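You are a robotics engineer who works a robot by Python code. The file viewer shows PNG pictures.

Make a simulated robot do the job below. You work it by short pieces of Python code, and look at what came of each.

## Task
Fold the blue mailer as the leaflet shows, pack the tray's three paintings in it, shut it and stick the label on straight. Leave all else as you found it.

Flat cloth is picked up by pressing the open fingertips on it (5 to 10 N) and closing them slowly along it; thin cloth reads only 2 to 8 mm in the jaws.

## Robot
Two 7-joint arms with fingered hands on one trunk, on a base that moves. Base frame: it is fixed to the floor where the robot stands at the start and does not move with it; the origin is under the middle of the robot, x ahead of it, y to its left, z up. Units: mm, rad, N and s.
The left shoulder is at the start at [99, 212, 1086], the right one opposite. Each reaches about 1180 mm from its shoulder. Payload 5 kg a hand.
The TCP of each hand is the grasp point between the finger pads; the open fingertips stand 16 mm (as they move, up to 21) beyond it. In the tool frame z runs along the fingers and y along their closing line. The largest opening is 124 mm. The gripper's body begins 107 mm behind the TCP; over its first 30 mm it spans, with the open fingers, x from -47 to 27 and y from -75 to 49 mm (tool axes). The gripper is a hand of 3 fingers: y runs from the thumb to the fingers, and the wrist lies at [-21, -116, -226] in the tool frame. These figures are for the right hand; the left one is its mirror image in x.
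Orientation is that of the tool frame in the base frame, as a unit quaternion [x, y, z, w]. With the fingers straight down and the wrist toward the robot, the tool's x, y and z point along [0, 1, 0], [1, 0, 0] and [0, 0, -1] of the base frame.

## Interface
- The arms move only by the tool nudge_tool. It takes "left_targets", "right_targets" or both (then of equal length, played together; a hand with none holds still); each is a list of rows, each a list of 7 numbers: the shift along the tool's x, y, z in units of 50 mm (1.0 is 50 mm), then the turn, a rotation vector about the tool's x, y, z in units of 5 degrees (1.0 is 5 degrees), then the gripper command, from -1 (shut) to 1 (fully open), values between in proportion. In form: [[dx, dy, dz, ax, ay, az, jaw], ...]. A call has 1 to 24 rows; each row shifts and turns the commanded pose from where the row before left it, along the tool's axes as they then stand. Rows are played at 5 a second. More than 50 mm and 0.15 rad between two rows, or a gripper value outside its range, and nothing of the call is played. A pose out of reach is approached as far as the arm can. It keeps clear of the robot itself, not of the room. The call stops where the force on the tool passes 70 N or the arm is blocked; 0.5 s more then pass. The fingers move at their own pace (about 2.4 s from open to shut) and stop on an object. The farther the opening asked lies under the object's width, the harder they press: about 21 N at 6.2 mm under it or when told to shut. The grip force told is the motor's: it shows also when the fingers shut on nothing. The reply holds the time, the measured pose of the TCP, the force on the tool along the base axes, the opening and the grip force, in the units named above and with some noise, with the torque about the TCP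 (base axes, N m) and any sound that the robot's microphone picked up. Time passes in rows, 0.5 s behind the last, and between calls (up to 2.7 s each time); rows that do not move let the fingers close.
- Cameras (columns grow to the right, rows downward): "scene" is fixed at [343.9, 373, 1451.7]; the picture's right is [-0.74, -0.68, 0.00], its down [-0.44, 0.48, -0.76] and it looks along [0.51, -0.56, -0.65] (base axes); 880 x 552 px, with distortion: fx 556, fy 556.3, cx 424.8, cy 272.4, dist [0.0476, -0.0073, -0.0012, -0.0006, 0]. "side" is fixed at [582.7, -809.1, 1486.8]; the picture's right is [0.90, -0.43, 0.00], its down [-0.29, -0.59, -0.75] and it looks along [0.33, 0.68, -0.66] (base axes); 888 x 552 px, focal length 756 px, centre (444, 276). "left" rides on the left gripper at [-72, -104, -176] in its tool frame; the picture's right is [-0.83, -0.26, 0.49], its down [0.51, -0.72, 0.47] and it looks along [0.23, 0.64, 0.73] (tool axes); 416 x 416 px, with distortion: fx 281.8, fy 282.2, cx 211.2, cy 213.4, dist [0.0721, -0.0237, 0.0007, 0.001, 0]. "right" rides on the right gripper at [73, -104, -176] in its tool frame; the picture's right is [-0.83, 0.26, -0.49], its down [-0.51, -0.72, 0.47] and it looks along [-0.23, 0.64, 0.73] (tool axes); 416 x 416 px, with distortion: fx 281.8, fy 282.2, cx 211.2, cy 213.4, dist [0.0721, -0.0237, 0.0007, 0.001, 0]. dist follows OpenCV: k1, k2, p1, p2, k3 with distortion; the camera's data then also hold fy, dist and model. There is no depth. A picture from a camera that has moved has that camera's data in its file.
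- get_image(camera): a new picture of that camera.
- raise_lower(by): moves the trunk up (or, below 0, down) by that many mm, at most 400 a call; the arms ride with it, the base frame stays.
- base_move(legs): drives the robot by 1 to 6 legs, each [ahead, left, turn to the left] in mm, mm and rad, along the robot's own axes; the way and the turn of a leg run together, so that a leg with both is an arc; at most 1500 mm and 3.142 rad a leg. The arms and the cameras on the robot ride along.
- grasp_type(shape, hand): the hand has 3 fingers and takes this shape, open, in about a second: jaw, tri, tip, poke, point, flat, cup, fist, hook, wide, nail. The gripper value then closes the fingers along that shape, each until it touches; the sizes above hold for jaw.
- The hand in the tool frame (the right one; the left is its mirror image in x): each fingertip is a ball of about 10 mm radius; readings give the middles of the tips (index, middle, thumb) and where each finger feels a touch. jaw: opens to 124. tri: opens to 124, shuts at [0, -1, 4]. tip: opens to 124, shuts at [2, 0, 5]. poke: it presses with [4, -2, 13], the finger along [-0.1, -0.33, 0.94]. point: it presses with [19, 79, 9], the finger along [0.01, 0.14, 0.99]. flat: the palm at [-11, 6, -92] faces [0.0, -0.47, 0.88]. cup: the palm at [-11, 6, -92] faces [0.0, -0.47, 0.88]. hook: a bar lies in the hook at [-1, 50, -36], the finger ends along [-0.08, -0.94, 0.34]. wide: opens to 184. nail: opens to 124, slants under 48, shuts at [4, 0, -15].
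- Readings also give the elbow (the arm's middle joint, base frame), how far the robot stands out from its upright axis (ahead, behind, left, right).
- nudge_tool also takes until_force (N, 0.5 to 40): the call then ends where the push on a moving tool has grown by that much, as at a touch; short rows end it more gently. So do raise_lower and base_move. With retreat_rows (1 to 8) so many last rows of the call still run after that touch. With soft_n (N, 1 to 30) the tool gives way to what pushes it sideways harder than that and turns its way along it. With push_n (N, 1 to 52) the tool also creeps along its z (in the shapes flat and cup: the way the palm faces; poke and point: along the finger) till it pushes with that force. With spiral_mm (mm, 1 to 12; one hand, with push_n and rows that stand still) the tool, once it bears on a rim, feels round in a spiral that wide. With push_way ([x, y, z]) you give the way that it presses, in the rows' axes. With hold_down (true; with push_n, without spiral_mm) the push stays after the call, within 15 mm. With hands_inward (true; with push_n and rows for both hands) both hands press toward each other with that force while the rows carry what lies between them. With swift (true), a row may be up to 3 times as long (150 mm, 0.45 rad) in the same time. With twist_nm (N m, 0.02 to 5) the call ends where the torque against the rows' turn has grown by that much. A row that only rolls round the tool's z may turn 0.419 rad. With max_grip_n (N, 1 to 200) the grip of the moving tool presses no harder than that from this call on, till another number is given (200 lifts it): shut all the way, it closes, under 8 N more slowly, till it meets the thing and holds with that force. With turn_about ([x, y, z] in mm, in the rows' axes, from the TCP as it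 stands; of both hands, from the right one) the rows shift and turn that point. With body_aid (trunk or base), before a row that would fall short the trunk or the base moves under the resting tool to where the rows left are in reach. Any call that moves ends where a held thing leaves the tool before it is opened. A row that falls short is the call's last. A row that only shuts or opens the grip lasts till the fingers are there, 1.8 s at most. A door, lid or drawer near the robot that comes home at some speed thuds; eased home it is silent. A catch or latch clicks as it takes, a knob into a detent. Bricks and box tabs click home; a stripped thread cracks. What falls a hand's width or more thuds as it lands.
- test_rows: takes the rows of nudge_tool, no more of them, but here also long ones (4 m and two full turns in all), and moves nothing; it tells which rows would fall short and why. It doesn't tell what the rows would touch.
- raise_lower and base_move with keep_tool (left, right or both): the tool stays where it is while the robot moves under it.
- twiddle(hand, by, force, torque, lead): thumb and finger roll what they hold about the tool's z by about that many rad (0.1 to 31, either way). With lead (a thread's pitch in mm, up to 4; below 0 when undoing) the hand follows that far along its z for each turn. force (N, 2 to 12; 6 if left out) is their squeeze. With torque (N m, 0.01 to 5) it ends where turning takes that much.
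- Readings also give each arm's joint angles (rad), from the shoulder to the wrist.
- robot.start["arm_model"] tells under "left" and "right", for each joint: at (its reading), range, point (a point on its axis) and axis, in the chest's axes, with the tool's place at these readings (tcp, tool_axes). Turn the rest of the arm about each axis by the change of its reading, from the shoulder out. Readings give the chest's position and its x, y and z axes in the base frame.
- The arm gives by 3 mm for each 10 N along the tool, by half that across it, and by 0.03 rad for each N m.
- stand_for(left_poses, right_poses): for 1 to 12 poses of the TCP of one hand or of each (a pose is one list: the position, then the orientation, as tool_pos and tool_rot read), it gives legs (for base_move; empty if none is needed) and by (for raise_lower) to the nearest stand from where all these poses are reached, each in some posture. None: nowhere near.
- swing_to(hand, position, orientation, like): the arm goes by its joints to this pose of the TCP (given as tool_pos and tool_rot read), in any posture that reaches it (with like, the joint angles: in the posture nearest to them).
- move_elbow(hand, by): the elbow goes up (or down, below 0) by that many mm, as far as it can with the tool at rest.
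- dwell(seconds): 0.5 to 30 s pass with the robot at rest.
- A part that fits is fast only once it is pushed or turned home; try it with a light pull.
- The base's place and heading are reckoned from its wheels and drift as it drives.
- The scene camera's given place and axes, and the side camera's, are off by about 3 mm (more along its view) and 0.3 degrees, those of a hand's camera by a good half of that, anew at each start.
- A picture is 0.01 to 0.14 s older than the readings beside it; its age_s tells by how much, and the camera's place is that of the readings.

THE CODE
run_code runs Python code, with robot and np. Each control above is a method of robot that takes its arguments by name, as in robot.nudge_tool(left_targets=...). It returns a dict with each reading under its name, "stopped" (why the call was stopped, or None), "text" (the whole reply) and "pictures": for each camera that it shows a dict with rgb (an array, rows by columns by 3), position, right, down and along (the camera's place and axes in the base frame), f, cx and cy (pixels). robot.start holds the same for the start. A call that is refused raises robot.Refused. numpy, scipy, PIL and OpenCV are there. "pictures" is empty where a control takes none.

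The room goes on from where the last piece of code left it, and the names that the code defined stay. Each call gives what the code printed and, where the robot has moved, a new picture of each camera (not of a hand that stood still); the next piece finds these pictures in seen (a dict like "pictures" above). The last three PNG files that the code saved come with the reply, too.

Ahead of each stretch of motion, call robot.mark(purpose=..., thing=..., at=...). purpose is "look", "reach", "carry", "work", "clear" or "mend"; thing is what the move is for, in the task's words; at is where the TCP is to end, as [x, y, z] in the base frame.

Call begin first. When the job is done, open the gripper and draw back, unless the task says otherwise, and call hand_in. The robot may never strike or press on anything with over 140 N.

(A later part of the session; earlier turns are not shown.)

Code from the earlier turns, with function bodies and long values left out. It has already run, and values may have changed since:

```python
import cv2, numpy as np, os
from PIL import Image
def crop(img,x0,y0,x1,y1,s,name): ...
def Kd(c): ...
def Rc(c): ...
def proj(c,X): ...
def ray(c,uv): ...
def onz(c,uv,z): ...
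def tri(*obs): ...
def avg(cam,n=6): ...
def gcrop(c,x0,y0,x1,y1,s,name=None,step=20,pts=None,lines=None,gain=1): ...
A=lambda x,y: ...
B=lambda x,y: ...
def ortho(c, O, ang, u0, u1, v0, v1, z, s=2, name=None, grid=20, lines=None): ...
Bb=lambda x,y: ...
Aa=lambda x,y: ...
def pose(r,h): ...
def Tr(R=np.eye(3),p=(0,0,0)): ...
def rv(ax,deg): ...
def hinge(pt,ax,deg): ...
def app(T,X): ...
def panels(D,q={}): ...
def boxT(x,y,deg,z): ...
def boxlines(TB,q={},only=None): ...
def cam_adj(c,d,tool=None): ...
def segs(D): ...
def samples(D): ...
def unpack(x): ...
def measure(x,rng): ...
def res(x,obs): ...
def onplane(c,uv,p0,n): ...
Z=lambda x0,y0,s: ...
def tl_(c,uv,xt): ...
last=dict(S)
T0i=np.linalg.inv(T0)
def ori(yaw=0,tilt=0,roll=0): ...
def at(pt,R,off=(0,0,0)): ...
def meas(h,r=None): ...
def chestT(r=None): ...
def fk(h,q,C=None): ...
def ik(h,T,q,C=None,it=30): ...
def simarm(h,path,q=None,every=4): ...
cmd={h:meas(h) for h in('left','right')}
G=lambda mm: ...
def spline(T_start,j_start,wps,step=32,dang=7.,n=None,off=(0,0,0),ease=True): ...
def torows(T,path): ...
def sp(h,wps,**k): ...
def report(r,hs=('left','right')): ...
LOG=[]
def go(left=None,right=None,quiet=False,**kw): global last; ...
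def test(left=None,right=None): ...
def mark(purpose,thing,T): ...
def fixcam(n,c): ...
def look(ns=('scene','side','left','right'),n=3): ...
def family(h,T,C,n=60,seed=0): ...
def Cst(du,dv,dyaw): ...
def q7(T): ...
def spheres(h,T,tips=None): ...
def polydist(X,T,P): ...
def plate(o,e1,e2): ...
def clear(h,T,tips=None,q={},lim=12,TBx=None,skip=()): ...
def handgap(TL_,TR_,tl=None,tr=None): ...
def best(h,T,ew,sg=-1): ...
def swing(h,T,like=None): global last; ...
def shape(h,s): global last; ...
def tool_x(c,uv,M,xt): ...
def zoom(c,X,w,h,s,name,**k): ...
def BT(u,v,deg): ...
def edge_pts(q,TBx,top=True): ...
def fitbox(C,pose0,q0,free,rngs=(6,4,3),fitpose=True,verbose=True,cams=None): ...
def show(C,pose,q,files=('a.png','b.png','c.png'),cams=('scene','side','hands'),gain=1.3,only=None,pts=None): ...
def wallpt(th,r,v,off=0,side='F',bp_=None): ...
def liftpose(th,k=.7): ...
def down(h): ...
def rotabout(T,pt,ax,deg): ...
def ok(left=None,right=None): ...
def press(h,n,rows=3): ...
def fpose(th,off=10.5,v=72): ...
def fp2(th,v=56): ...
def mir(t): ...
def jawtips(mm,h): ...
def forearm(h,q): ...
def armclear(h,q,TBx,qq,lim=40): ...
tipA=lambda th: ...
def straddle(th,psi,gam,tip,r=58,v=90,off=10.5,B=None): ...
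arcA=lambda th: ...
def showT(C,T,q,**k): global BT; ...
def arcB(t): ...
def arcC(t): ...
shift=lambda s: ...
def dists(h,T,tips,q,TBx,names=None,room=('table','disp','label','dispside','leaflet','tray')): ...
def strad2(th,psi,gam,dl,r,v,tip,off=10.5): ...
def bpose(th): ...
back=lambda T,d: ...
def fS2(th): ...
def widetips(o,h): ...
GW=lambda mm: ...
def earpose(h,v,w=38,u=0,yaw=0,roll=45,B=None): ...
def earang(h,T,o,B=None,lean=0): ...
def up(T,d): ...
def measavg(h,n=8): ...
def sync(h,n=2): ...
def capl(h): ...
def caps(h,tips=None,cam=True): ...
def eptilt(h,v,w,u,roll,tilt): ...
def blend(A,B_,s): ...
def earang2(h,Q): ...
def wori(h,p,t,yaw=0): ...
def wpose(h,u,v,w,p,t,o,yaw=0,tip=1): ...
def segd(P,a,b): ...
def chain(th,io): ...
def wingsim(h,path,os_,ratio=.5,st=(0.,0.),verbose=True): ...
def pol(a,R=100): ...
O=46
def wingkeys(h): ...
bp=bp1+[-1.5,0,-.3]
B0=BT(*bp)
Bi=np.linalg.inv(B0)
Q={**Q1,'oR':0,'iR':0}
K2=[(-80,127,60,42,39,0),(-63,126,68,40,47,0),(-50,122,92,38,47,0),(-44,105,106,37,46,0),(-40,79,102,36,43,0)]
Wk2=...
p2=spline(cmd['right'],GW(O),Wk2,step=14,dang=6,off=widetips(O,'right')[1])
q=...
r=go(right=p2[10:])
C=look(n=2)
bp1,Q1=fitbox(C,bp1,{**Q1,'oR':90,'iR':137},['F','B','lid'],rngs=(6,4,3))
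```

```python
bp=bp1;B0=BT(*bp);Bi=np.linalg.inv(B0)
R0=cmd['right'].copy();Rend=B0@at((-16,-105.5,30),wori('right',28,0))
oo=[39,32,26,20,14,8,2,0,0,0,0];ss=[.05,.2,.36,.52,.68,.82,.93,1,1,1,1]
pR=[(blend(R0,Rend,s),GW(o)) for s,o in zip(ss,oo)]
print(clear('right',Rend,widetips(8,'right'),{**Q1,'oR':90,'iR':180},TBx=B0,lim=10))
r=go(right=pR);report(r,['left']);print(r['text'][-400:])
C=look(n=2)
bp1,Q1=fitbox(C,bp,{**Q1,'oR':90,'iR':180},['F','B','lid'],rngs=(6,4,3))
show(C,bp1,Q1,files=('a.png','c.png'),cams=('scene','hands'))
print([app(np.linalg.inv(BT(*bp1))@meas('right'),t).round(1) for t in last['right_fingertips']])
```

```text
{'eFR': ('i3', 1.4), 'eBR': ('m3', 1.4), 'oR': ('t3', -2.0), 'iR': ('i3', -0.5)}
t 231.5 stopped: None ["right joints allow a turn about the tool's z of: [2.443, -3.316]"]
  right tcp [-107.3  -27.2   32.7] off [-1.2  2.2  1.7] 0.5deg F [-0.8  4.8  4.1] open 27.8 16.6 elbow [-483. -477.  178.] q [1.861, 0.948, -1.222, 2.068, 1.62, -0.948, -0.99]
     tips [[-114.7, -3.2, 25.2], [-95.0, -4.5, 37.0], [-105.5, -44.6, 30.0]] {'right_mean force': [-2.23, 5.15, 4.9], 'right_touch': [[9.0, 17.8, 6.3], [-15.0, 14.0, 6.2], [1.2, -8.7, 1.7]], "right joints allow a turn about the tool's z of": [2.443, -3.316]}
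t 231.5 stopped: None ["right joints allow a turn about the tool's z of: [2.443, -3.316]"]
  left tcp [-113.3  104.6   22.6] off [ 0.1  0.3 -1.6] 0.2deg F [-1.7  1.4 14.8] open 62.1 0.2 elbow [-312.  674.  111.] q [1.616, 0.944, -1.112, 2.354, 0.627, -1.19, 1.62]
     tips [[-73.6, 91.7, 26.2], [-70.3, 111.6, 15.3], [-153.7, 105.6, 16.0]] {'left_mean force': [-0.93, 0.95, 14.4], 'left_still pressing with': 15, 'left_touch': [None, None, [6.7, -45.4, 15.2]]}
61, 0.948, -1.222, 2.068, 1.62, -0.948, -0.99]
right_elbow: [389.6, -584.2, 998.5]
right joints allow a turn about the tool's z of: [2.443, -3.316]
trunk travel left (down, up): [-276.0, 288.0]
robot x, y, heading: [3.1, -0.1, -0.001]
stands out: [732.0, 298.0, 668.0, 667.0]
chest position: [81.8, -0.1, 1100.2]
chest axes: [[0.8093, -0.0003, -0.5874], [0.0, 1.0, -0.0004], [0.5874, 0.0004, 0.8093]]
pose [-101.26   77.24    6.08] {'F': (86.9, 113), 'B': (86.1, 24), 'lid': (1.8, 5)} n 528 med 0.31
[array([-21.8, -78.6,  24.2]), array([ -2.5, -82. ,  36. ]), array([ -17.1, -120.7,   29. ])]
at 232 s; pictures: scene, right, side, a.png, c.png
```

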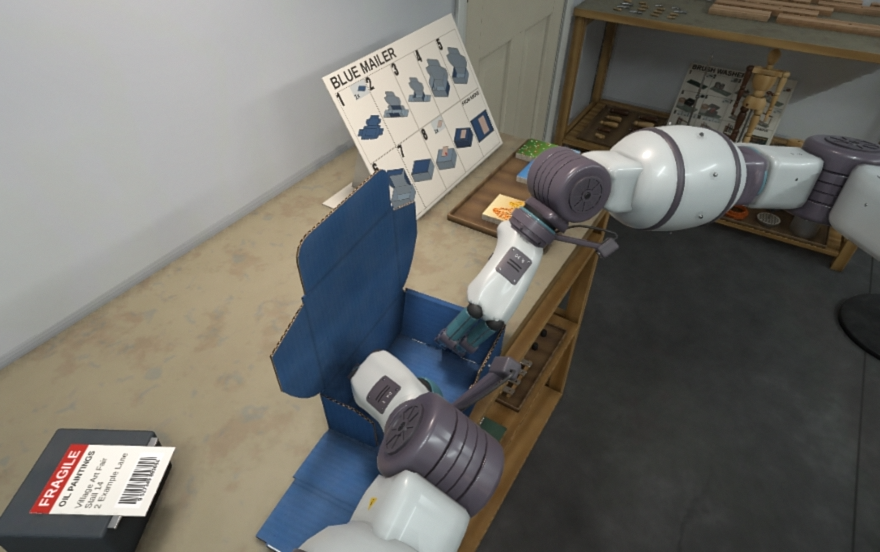

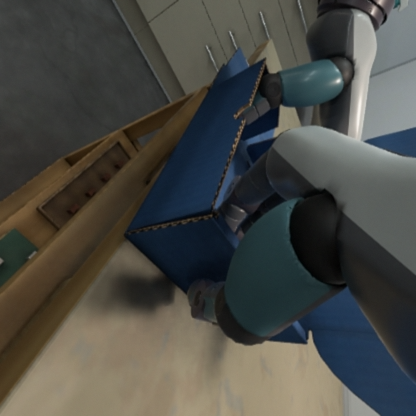

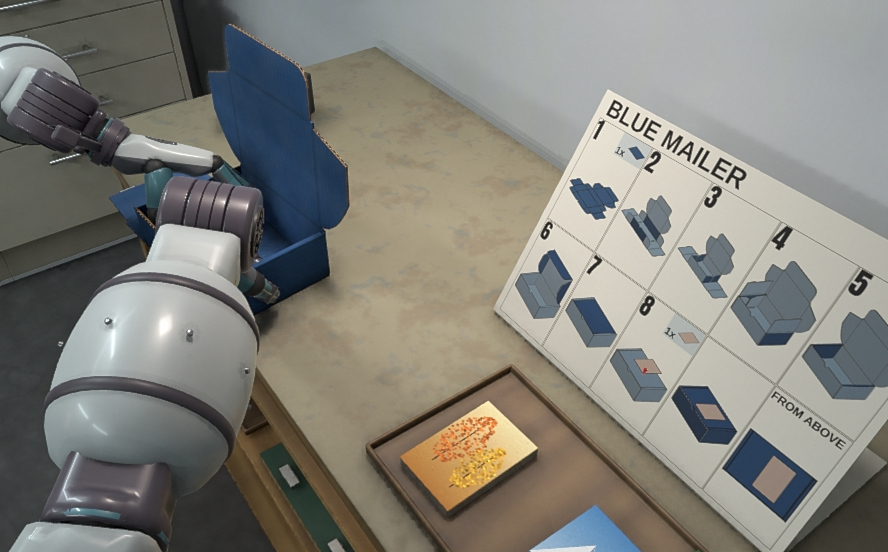

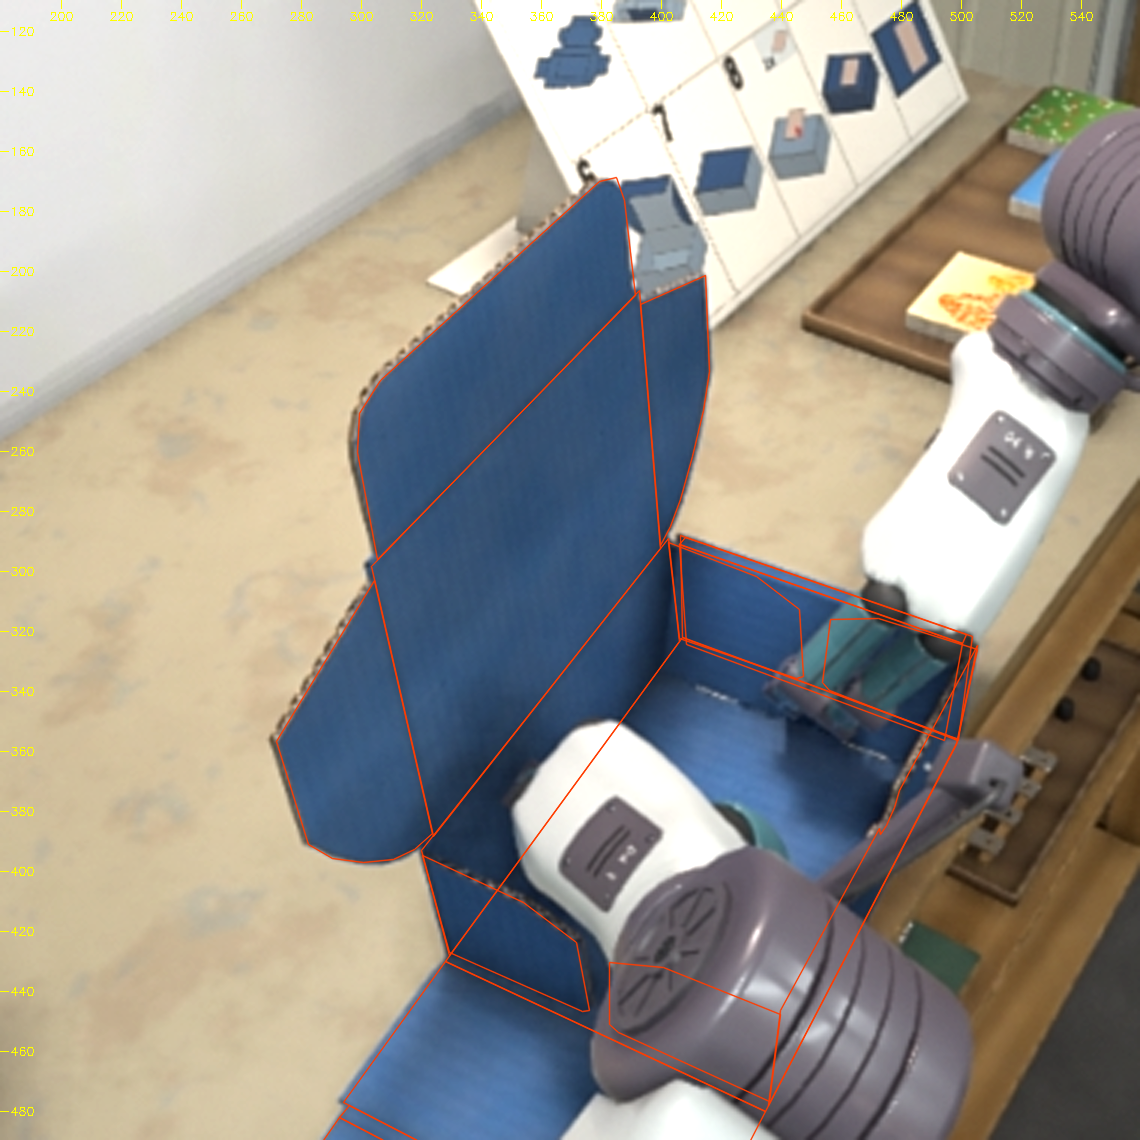

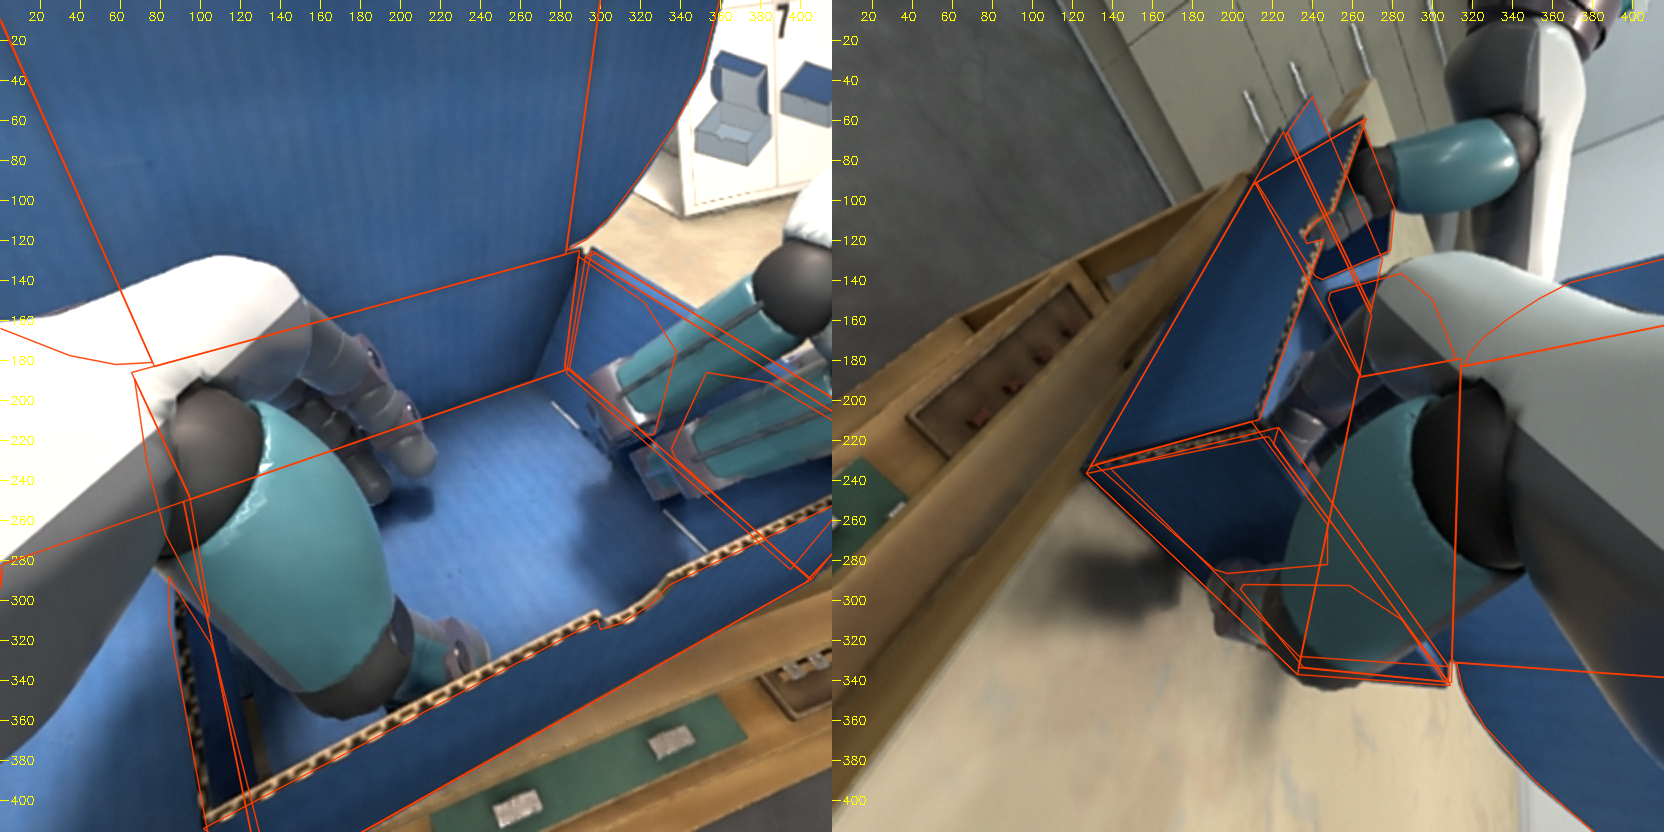

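```python
r=robot.dwell(seconds=1.0);last=r;LOG.append(r);report(r);print([k for k in r if 'sound' in k or 'mic' in k], [l for l in r['text'].split('\n') if 'sound' in l.lower() or 'click' in l.lower()])
C=look(n=2)
print([app(Bi@meas('right'),t).round(1) for t in last['right_fingertips']])
zoom(C['scene'],app(B0,[0,-95,20]),150,110,7,'a.png',gain=1.6)
gcrop(C['left'],220,110,416,300,5,'b.png',gain=1.6)
```

```text
t 232.7 stopped: None []
  left tcp [-112.9  104.3   22.8] off [ 0.5  0.  -1.4] 0.1deg F [-0.9  0.7 16.2] open 62.4 0.0 elbow [-311.  673.  113.] q [1.616, 0.944, -1.112, 2.353, 0.63, -1.19, 1.62]
     tips [[-73.3, 91.5, 26.3], [-70.0, 111.4, 15.4], [-154.5, 106.6, 16.8]] {'left_mean force': [-1.03, 0.93, 16.29], 'left_still pressing with': 15, 'left_touch': [None, None, [8.2, -45.8, 15.3]]}
  right tcp [-107.4  -27.3   33. ] off [-1.3  2.1  2. ] 0.6deg F [-2.3  4.9  5.4] open 25.0 20.9 elbow [-483. -477.  178.] q [1.861, 0.948, -1.22, 2.066, 1.621, -0.946, -0.991]
     tips [[-114.1, -4.0, 24.8], [-94.0, -5.6, 37.1], [-105.4, -42.8, 30.6]] {'right_mean force': [-2.18, 4.21, 4.58], 'right_touch': [[8.8, 17.1, 6.5], [-13.6, 14.0, 6.2], [0.4, -8.2, 1.5]]}
[] []
[array([-21.4, -79.4,  23.8]), array([ -1.6, -83.1,  36.1]), array([ -16.7, -119. ,   29.6])]
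at 233 s; pictures: scene, side, a.png, b.png
```

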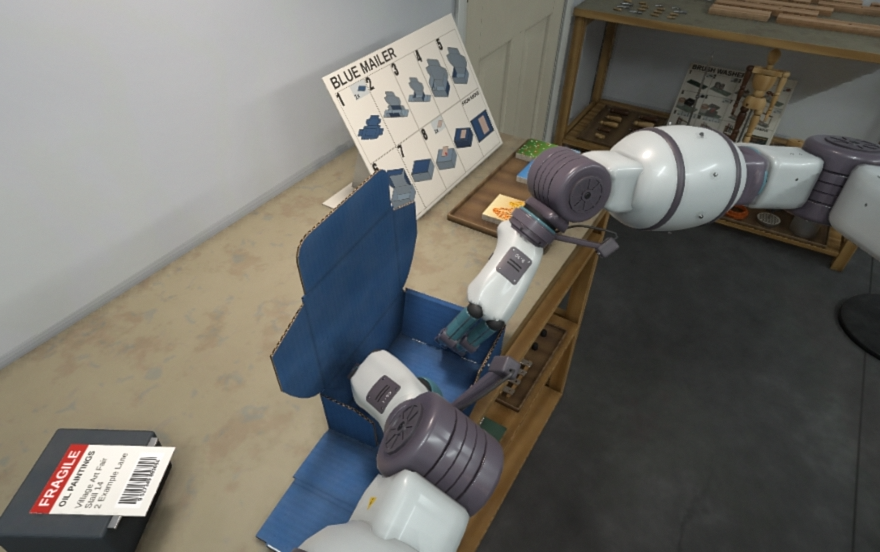

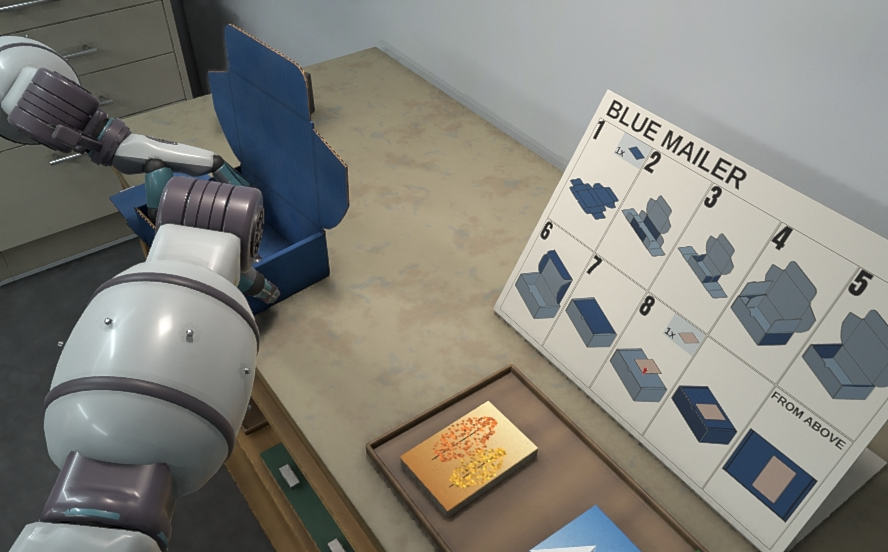

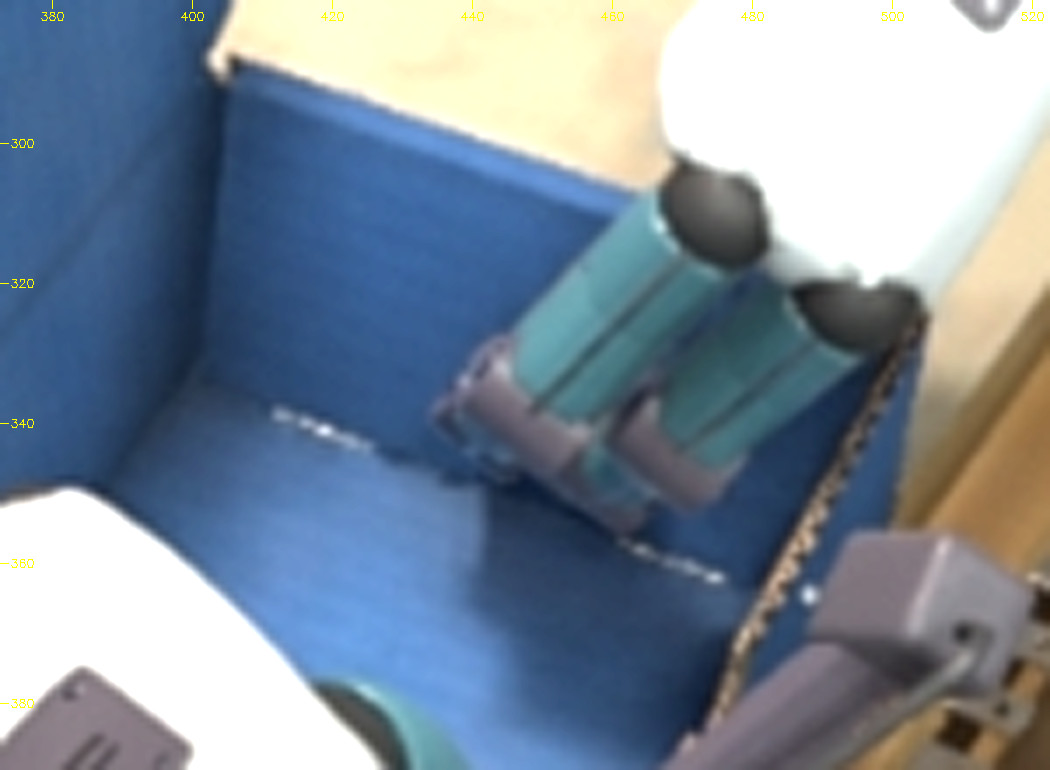

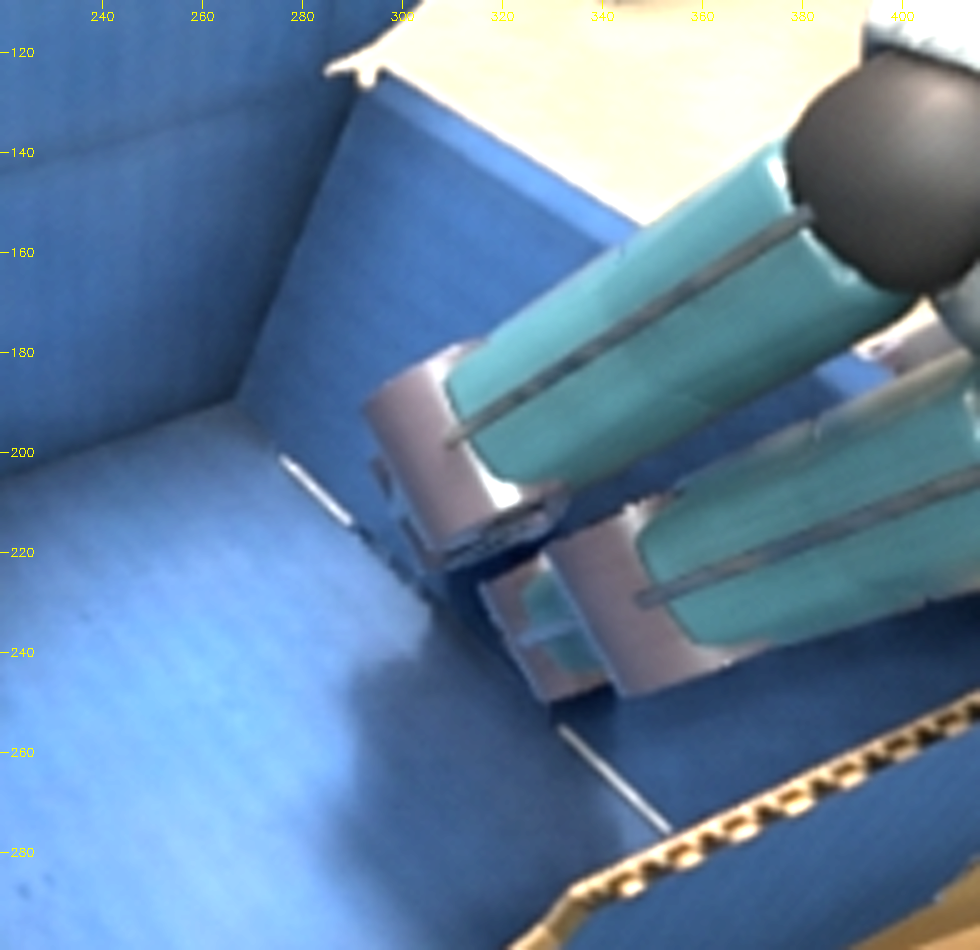

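```python
import inspect
C=look(n=4)
Image.fromarray(np.hstack([gcrop(C[h],0,0,416,416,2,None,gain=1.3) for h in('left','right')])).save('a.png')
zoom(C['scene'],app(B0,(0,-60,30)),260,220,4,'b.png',gain=1.3)
zoom(C['side'],app(B0,(0,-60,30)),300,240,3,'c.png',gain=1.3)
report(last)
```

```text
t 232.7 stopped: None []
  left tcp [-112.9  104.3   22.8] off [ 0.5  0.  -1.4] 0.1deg F [-0.9  0.7 16.2] open 62.4 0.0 elbow [-311.  673.  113.] q [1.616, 0.944, -1.112, 2.353, 0.63, -1.19, 1.62]
     tips [[-73.3, 91.5, 26.3], [-70.0, 111.4, 15.4], [-154.5, 106.6, 16.8]] {'left_mean force': [-1.03, 0.93, 16.29], 'left_still pressing with': 15, 'left_touch': [None, None, [8.2, -45.8, 15.3]]}
  right tcp [-107.4  -27.3   33. ] off [-1.3  2.1  2. ] 0.6deg F [-2.3  4.9  5.4] open 25.0 20.9 elbow [-483. -477.  178.] q [1.861, 0.948, -1.22, 2.066, 1.621, -0.946, -0.991]
     tips [[-114.1, -4.0, 24.8], [-94.0, -5.6, 37.1], [-105.4, -42.8, 30.6]] {'right_mean force': [-2.18, 4.21, 4.58], 'right_touch': [[8.8, 17.1, 6.5], [-13.6, 14.0, 6.2], [0.4, -8.2, 1.5]]}
at 233 s; pictures: a.png, b.png, c.png
```

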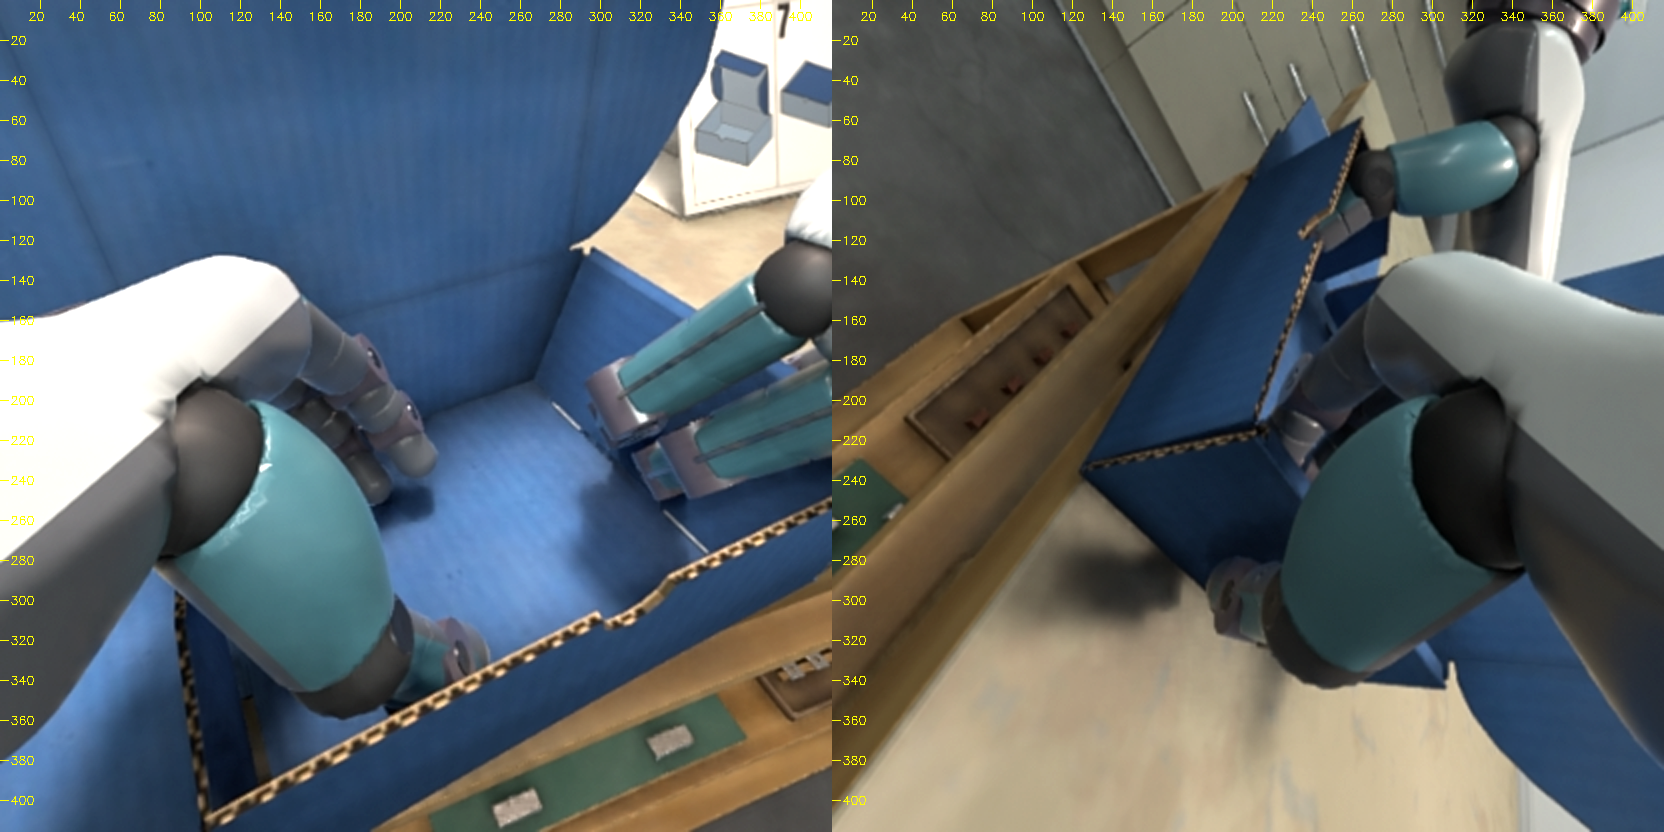

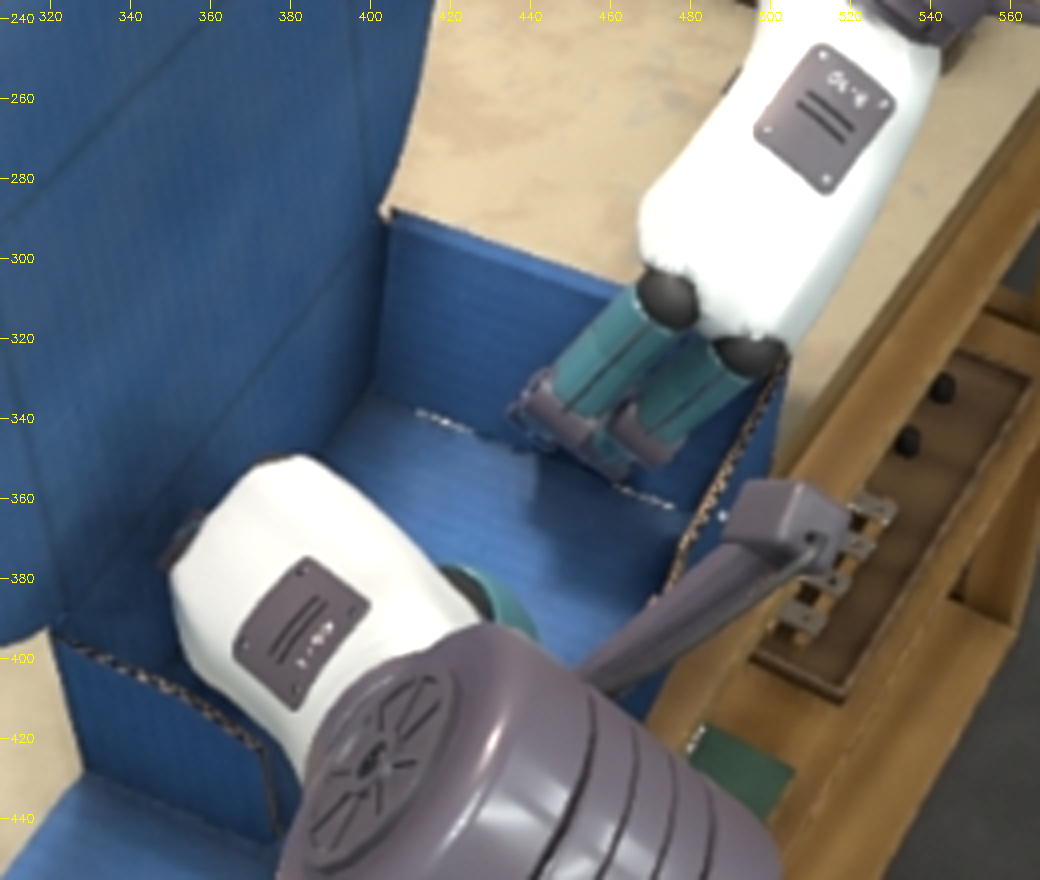

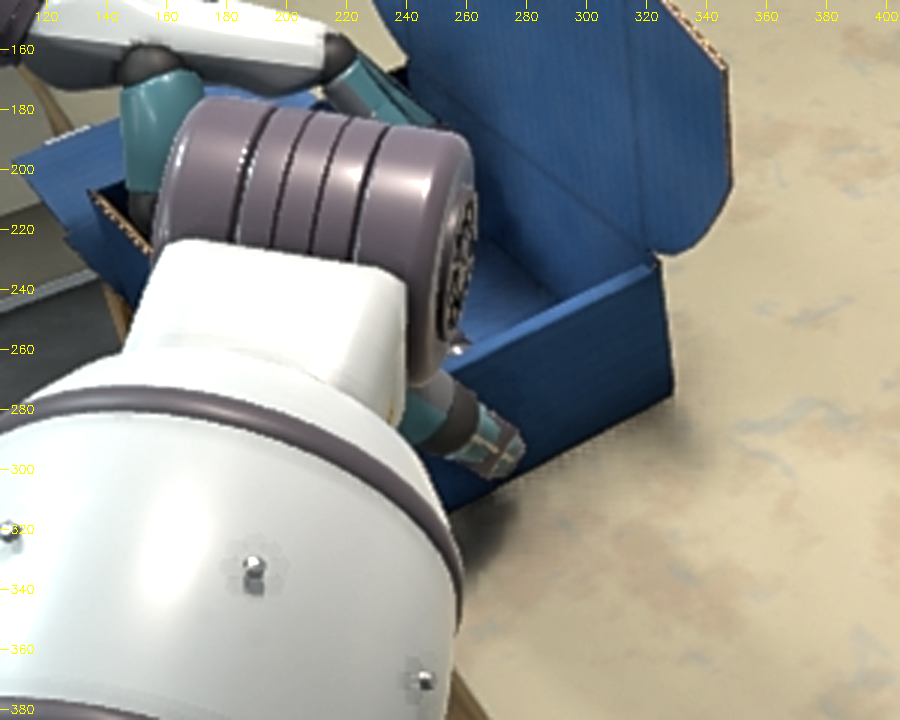

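```python
for r in LOG[-7:]:
    M=meas('right',r);Rb=Bi[:3,:3]@T0i[:3,:3]
    print(r['time'],r['stopped'],'open',r['right_grip_width'],r['right_grip_force'],'F',(Rb@r['right_ft_force']).round(1),'Tq',(Rb@r['right_wrist_torque']).round(2),'| L F',(Rb@r['left_ft_force']).round(1),(Rb@r['left_wrist_torque']).round(2))
    print('   tips',[app(Bi@M,t).round(1).tolist() for t in r['right_fingertips']],'touch',[None if t is None else app(Bi@M,t).round(1).tolist() for t in r['right_touch']])
zoom(C['left'],app(B0,(0,-90,20)),170,170,6,'a.png',gain=1.5)
zoom(C['right'],app(B0,(-77,-100,40)),170,170,6,'b.png',gain=1.8)
print(last['text'])
```

```text
216.6 None open 54.0 0.0 F [-0.3 -1.4 13. ] Tq [0.15 0.46 0.01] | L F [ 0.7  3.6 16.5] [ 0.2   0.72 -0.13]
   tips [[13.8, -150.8, 31.7], [13.2, -169.6, 15.8], [-58.6, -142.7, 16.1]] touch [None, None, [-59.0, -140.9, 3.3]]
221.3 None open 21.1 0.0 F [-0.8  0.6  0. ] Tq [ 0.04 -0.02 -0.03] | L F [-0.5 -1.3 14.7] [0.05 0.67 0.04]
Traceback (most recent call last):
  File "code113", line 4, in <module>
    print('   tips',[app(Bi@M,t).round(1).tolist() for t in r['right_fingertips']],'touch',[None if t is None else app(Bi@M,t).round(1).tolist() for t in r['right_touch']])
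                                                                                                                                                          ~^^^^^^^^^^^^^^^
KeyError: 'right_touch'
at 233 s; pictures: none, as the robot has not moved
```

```python
def boxrep(r,h):
    M=meas(h,r);Rb=Bi[:3,:3]@T0i[:3,:3]
    print(r['time'],h,r['stopped'],'open',r[h+'_grip_width'],r[h+'_grip_force'],'F',(Rb@r[h+'_ft_force']).round(1),'Tq',(Rb@r[h+'_wrist_torque']).round(2),'tcp',(Bi@M)[:3,3].round(1))
    print('   tips',[app(Bi@M,t).round(1).tolist() for t in r[h+'_fingertips']],'touch',[None if t is None else app(Bi@M,t).round(1).tolist() for t in r.get(h+'_touch',[])])
for r in LOG[-5:]: boxrep(r,'right')
for r in LOG[-5:]: boxrep(r,'left')
zoom(C['left'],app(B0,(0,-90,20)),170,170,6,'a.png',gain=1.5)
zoom(C['right'],app(B0,(-77,-100,40)),170,170,6,'b.png',gain=1.8)
print(last['text'])
```

```text
224.2 right None open 44.7 0.1 F [-3.6 -4.8  0.8] Tq [ 0.11 -0.12  0.17] tcp [ -83.1 -151.7   51.1]
   tips [[-90.7, -119.9, 54.2], [-76.2, -123.1, 69.9], [-74.4, -180.7, 36.4]] touch [None, [-75.3, -109.8, 76.6], None]
226.7 right None open 46.3 0.1 F [ 1.2 -1.8  2. ] Tq [0.09 0.04 0.02] tcp [ -22.8 -109.4   93.4]
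   tips [[-41.9, -80.6, 105.3], [-21.4, -81.7, 118.1], [-7.7, -130.9, 72.4]] touch [[-40.7, -72.7, 96.2], None, None]
228.8 right None open 45.4 0.0 F [0.2 1.2 2.5] Tq [ 0.06 -0.01 -0.01] tcp [-21.6 -86.5  50.1]
   tips [[-27.7, -54.2, 43.8], [-6.7, -53.0, 55.8], [-18.5, -119.5, 44.2]] touch [[-26.7, -58.8, 37.0], None, None]
231.5 right None open 27.8 16.6 F [-0.3  4.9  4.1] Tq [ 0.13  0.02 -0.01] tcp [ -17.  -103.2   31.7]
   tips [[-21.8, -78.6, 24.2], [-2.4, -82.0, 36.0], [-17.1, -120.7, 29.0]] touch [[-21.9, -85.4, 22.0], [-0.8, -89.2, 33.5], [-17.2, -111.9, 29.6]]
232.7 right None open 25.0 20.9 F [-1.8  5.1  5.4] Tq [0.21 0.04 0.04] tcp [ -17.1 -103.3   32. ]
   tips [[-21.4, -79.4, 23.8], [-1.6, -83.1, 36.1], [-16.7, -119.0, 29.6]] touch [[-21.8, -86.1, 22.2], [-2.2, -89.3, 33.1], [-16.7, -111.5, 30.4]]
224.2 left None open 61.8 0.1 F [ 6.7  1.1 14.5] Tq [ 0.11  0.47 -0.09] tcp [-6.2 27.6 23.6]
   tips [[31.9, 10.7, 27.4], [36.0, 31.0, 16.3], [-46.4, 34.1, 16.3]] touch [None, None, [-47.6, 35.3, 2.0]]
226.7 left None open 63.8 0.0 F [ 1.2  2.3 15.7] Tq [ 0.14  0.63 -0.1 ] tcp [-6.3 28.3 24.2]
   tips [[31.8, 11.4, 27.7], [35.9, 31.7, 16.6], [-48.2, 33.7, 16.1]] touch [None, None, [-51.4, 36.2, 2.4]]
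228.8 left None open 62.4 0.0 F [-0.5  3.9 13.7] Tq [ 0.12  0.62 -0.11] tcp [-8.5 28.5 23.3]
   tips [[29.5, 11.5, 26.9], [33.7, 31.7, 15.7], [-49.7, 34.2, 15.3]] touch [None, None, [-50.7, 35.9, 1.2]]
231.5 left None open 62.1 0.2 F [-1.5  1.6 14.8] Tq [ 0.11  0.59 -0.05] tcp [-9.1 28.5 21.6]
   tips [[29.0, 11.5, 25.2], [34.4, 30.9, 14.3], [-49.1, 33.8, 15.0]] touch [None, None, [-52.2, 34.6, 0.7]]
232.7 left None open 62.4 0.0 F [-0.8  0.8 16.2] Tq [ 0.15  0.68 -0.06] tcp [-8.7 28.2 21.8]
   tips [[29.4, 11.2, 25.3], [34.7, 30.6, 14.4], [-49.8, 34.9, 15.8]] touch [None, None, [-52.0, 35.6, 0.1]]
time: 232.7
left_tool_pos: [654.5, 51.9, 842.8]
left_tool_rot: [0.659, 0.704, -0.142, 0.226]
left_ft_force: [-1.0, 0.5, 16.2]
left_mean force: [-1.03, 0.93, 16.29]
left_still pressing with: 15
left_wrist_torque: [-0.04, 0.7, -0.06]
left_grip_width: 62.4
left_grip_force: 0.0
left_shape: wide
left_fingertips: [[-8.1, 40.7, 5.3], [14.8, 41.3, 4.6], [0.1, -42.0, 2.1]]
left_touch: [-, -, [8.2, -45.8, 15.3]]
left_joint angles: [1.616, 0.944, -1.112, 2.353, 0.63, -1.19, 1.62]
left_elbow: [361.6, 577.7, 933.2]
right_tool_pos: [682.5, -76.8, 853.0]
right_tool_rot: [-0.134, 0.96, 0.037, 0.243]
right_ft_force: [-3.1, 4.4, 5.4]
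right_mean force: [-2.18, 4.21, 4.58]
right_wrist_torque: [0.19, 0.1, 0.04]
right_grip_width: 25.0
right_grip_force: 20.9
right_shape: wide
right_fingertips: [[7.7, 23.8, 5.3], [-15.6, 20.2, 3.9], [0.8, -15.7, 2.2]]
right_touch: [[8.8, 17.1, 6.5], [-13.6, 14.0, 6.2], [0.4, -8.2, 1.5]]
right_joint angles: [1.861, 0.948, -1.22, 2.066, 1.621, -0.946, -0.991]
right_elbow: [389.6, -584.2, 998.5]
trunk travel left (down, up): [-276.0, 288.0]
robot x, y, heading: [3.1, -0.1, -0.001]
stands out: [733.0, 298.0, 668.0, 667.0]
chest position: [81.7, -0.2, 1100.2]
chest axes: [[0.8094, -0.0002, -0.5873], [0.0, 1.0, -0.0004], [0.5873, 0.0003, 0.8094]]
at 233 s; pictures: a.png, b.png
```

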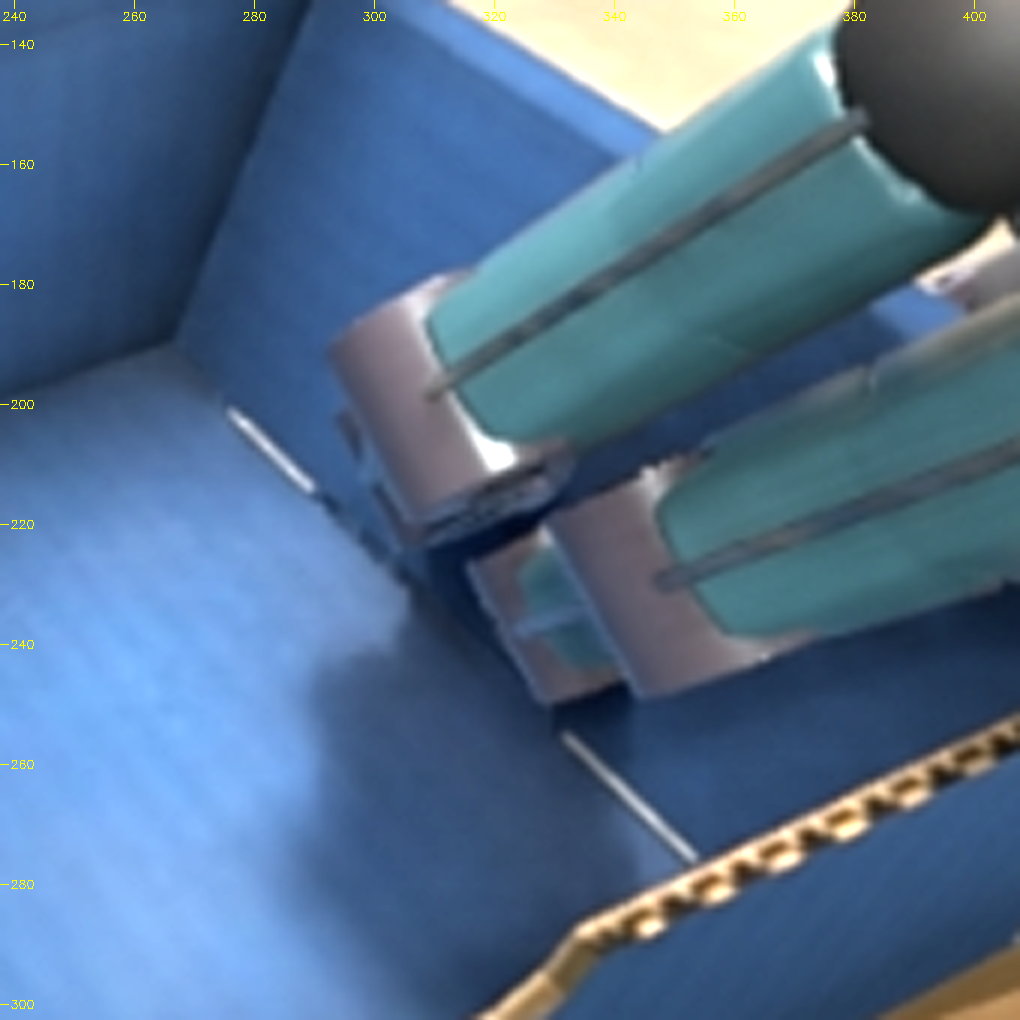

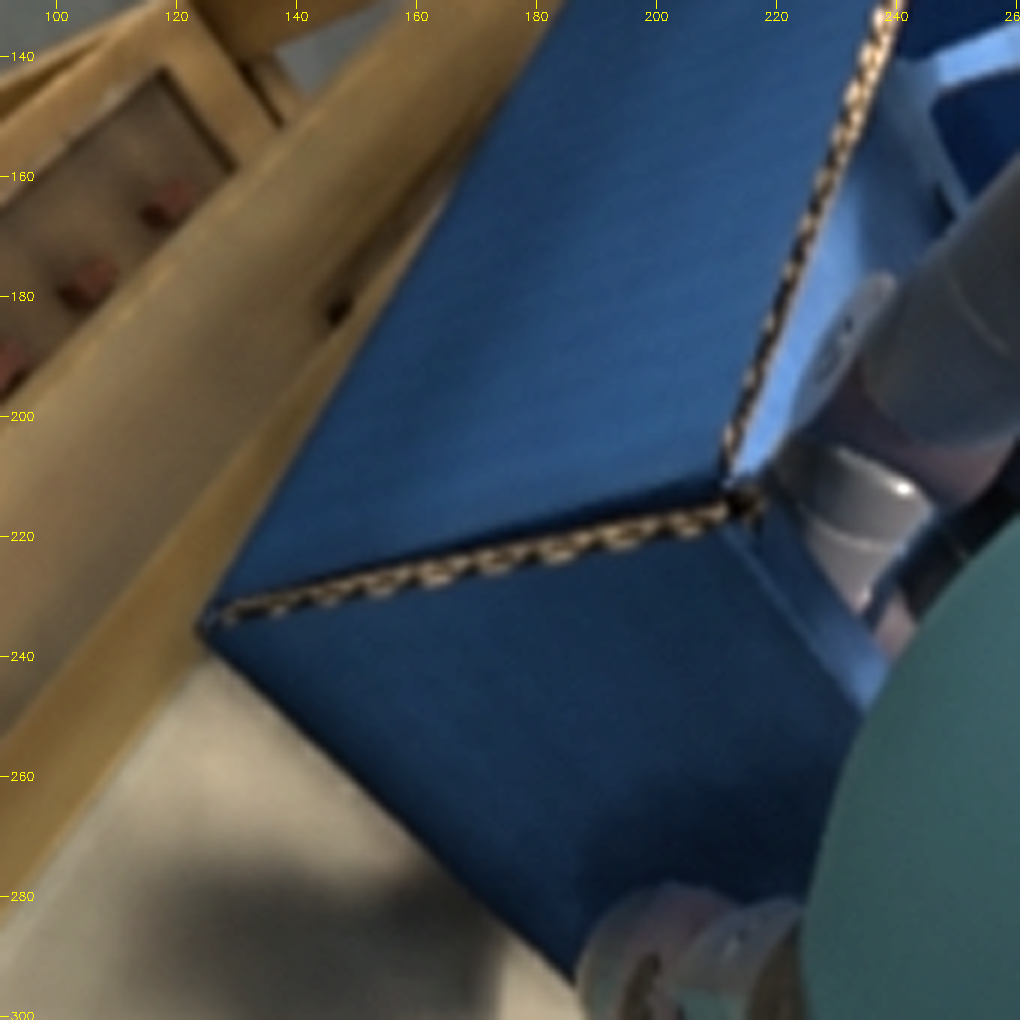

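```python
T=B0@Tr(rv((1,0,0),3)@wori('right',28,0),(-16,-105.5,34.5))
mark('work','mailer right inner wall',T)
r=go(right=[(blend(cmd['right'],T,.5),-1),(T,-1),(T,-1),(T,-1),(T,-1)],quiet=True)
boxrep(r,'right');boxrep(r,'left');print([l for l in r['text'].split('\n') if 'sound' in l.lower() or 'heard' in l.lower() or 'click' in l.lower()])
C=look(n=3)
zoom(C['left'],app(B0,(0,-90,20)),170,170,6,'a.png',gain=1.5)
zoom(C['right'],app(B0,(-77,-100,40)),170,170,6,'b.png',gain=1.8)
```

```text
233.9 right None open 24.7 21.5 F [-2.5  2.6 -3. ] Tq [0.08 0.02 0.03] tcp [ -16.4 -104.2   33.4]
   tips [[-20.6, -80.0, 26.3], [-1.2, -83.5, 38.0], [-16.2, -119.8, 30.3]] touch [[-21.1, -87.0, 25.5], [-1.7, -91.5, 36.3], [-16.1, -113.0, 30.5]]
233.9 left None open 62.4 0.1 F [-0.9  1.9 15.2] Tq [ 0.15  0.63 -0.04] tcp [-8.7 27.5 23.7]
   tips [[29.4, 10.6, 27.2], [34.7, 30.0, 16.3], [-49.8, 34.2, 17.7]] touch [None, None, [-51.0, 34.9, 2.5]]
[]
at 234 s; pictures: scene, side, a.png, b.png
```

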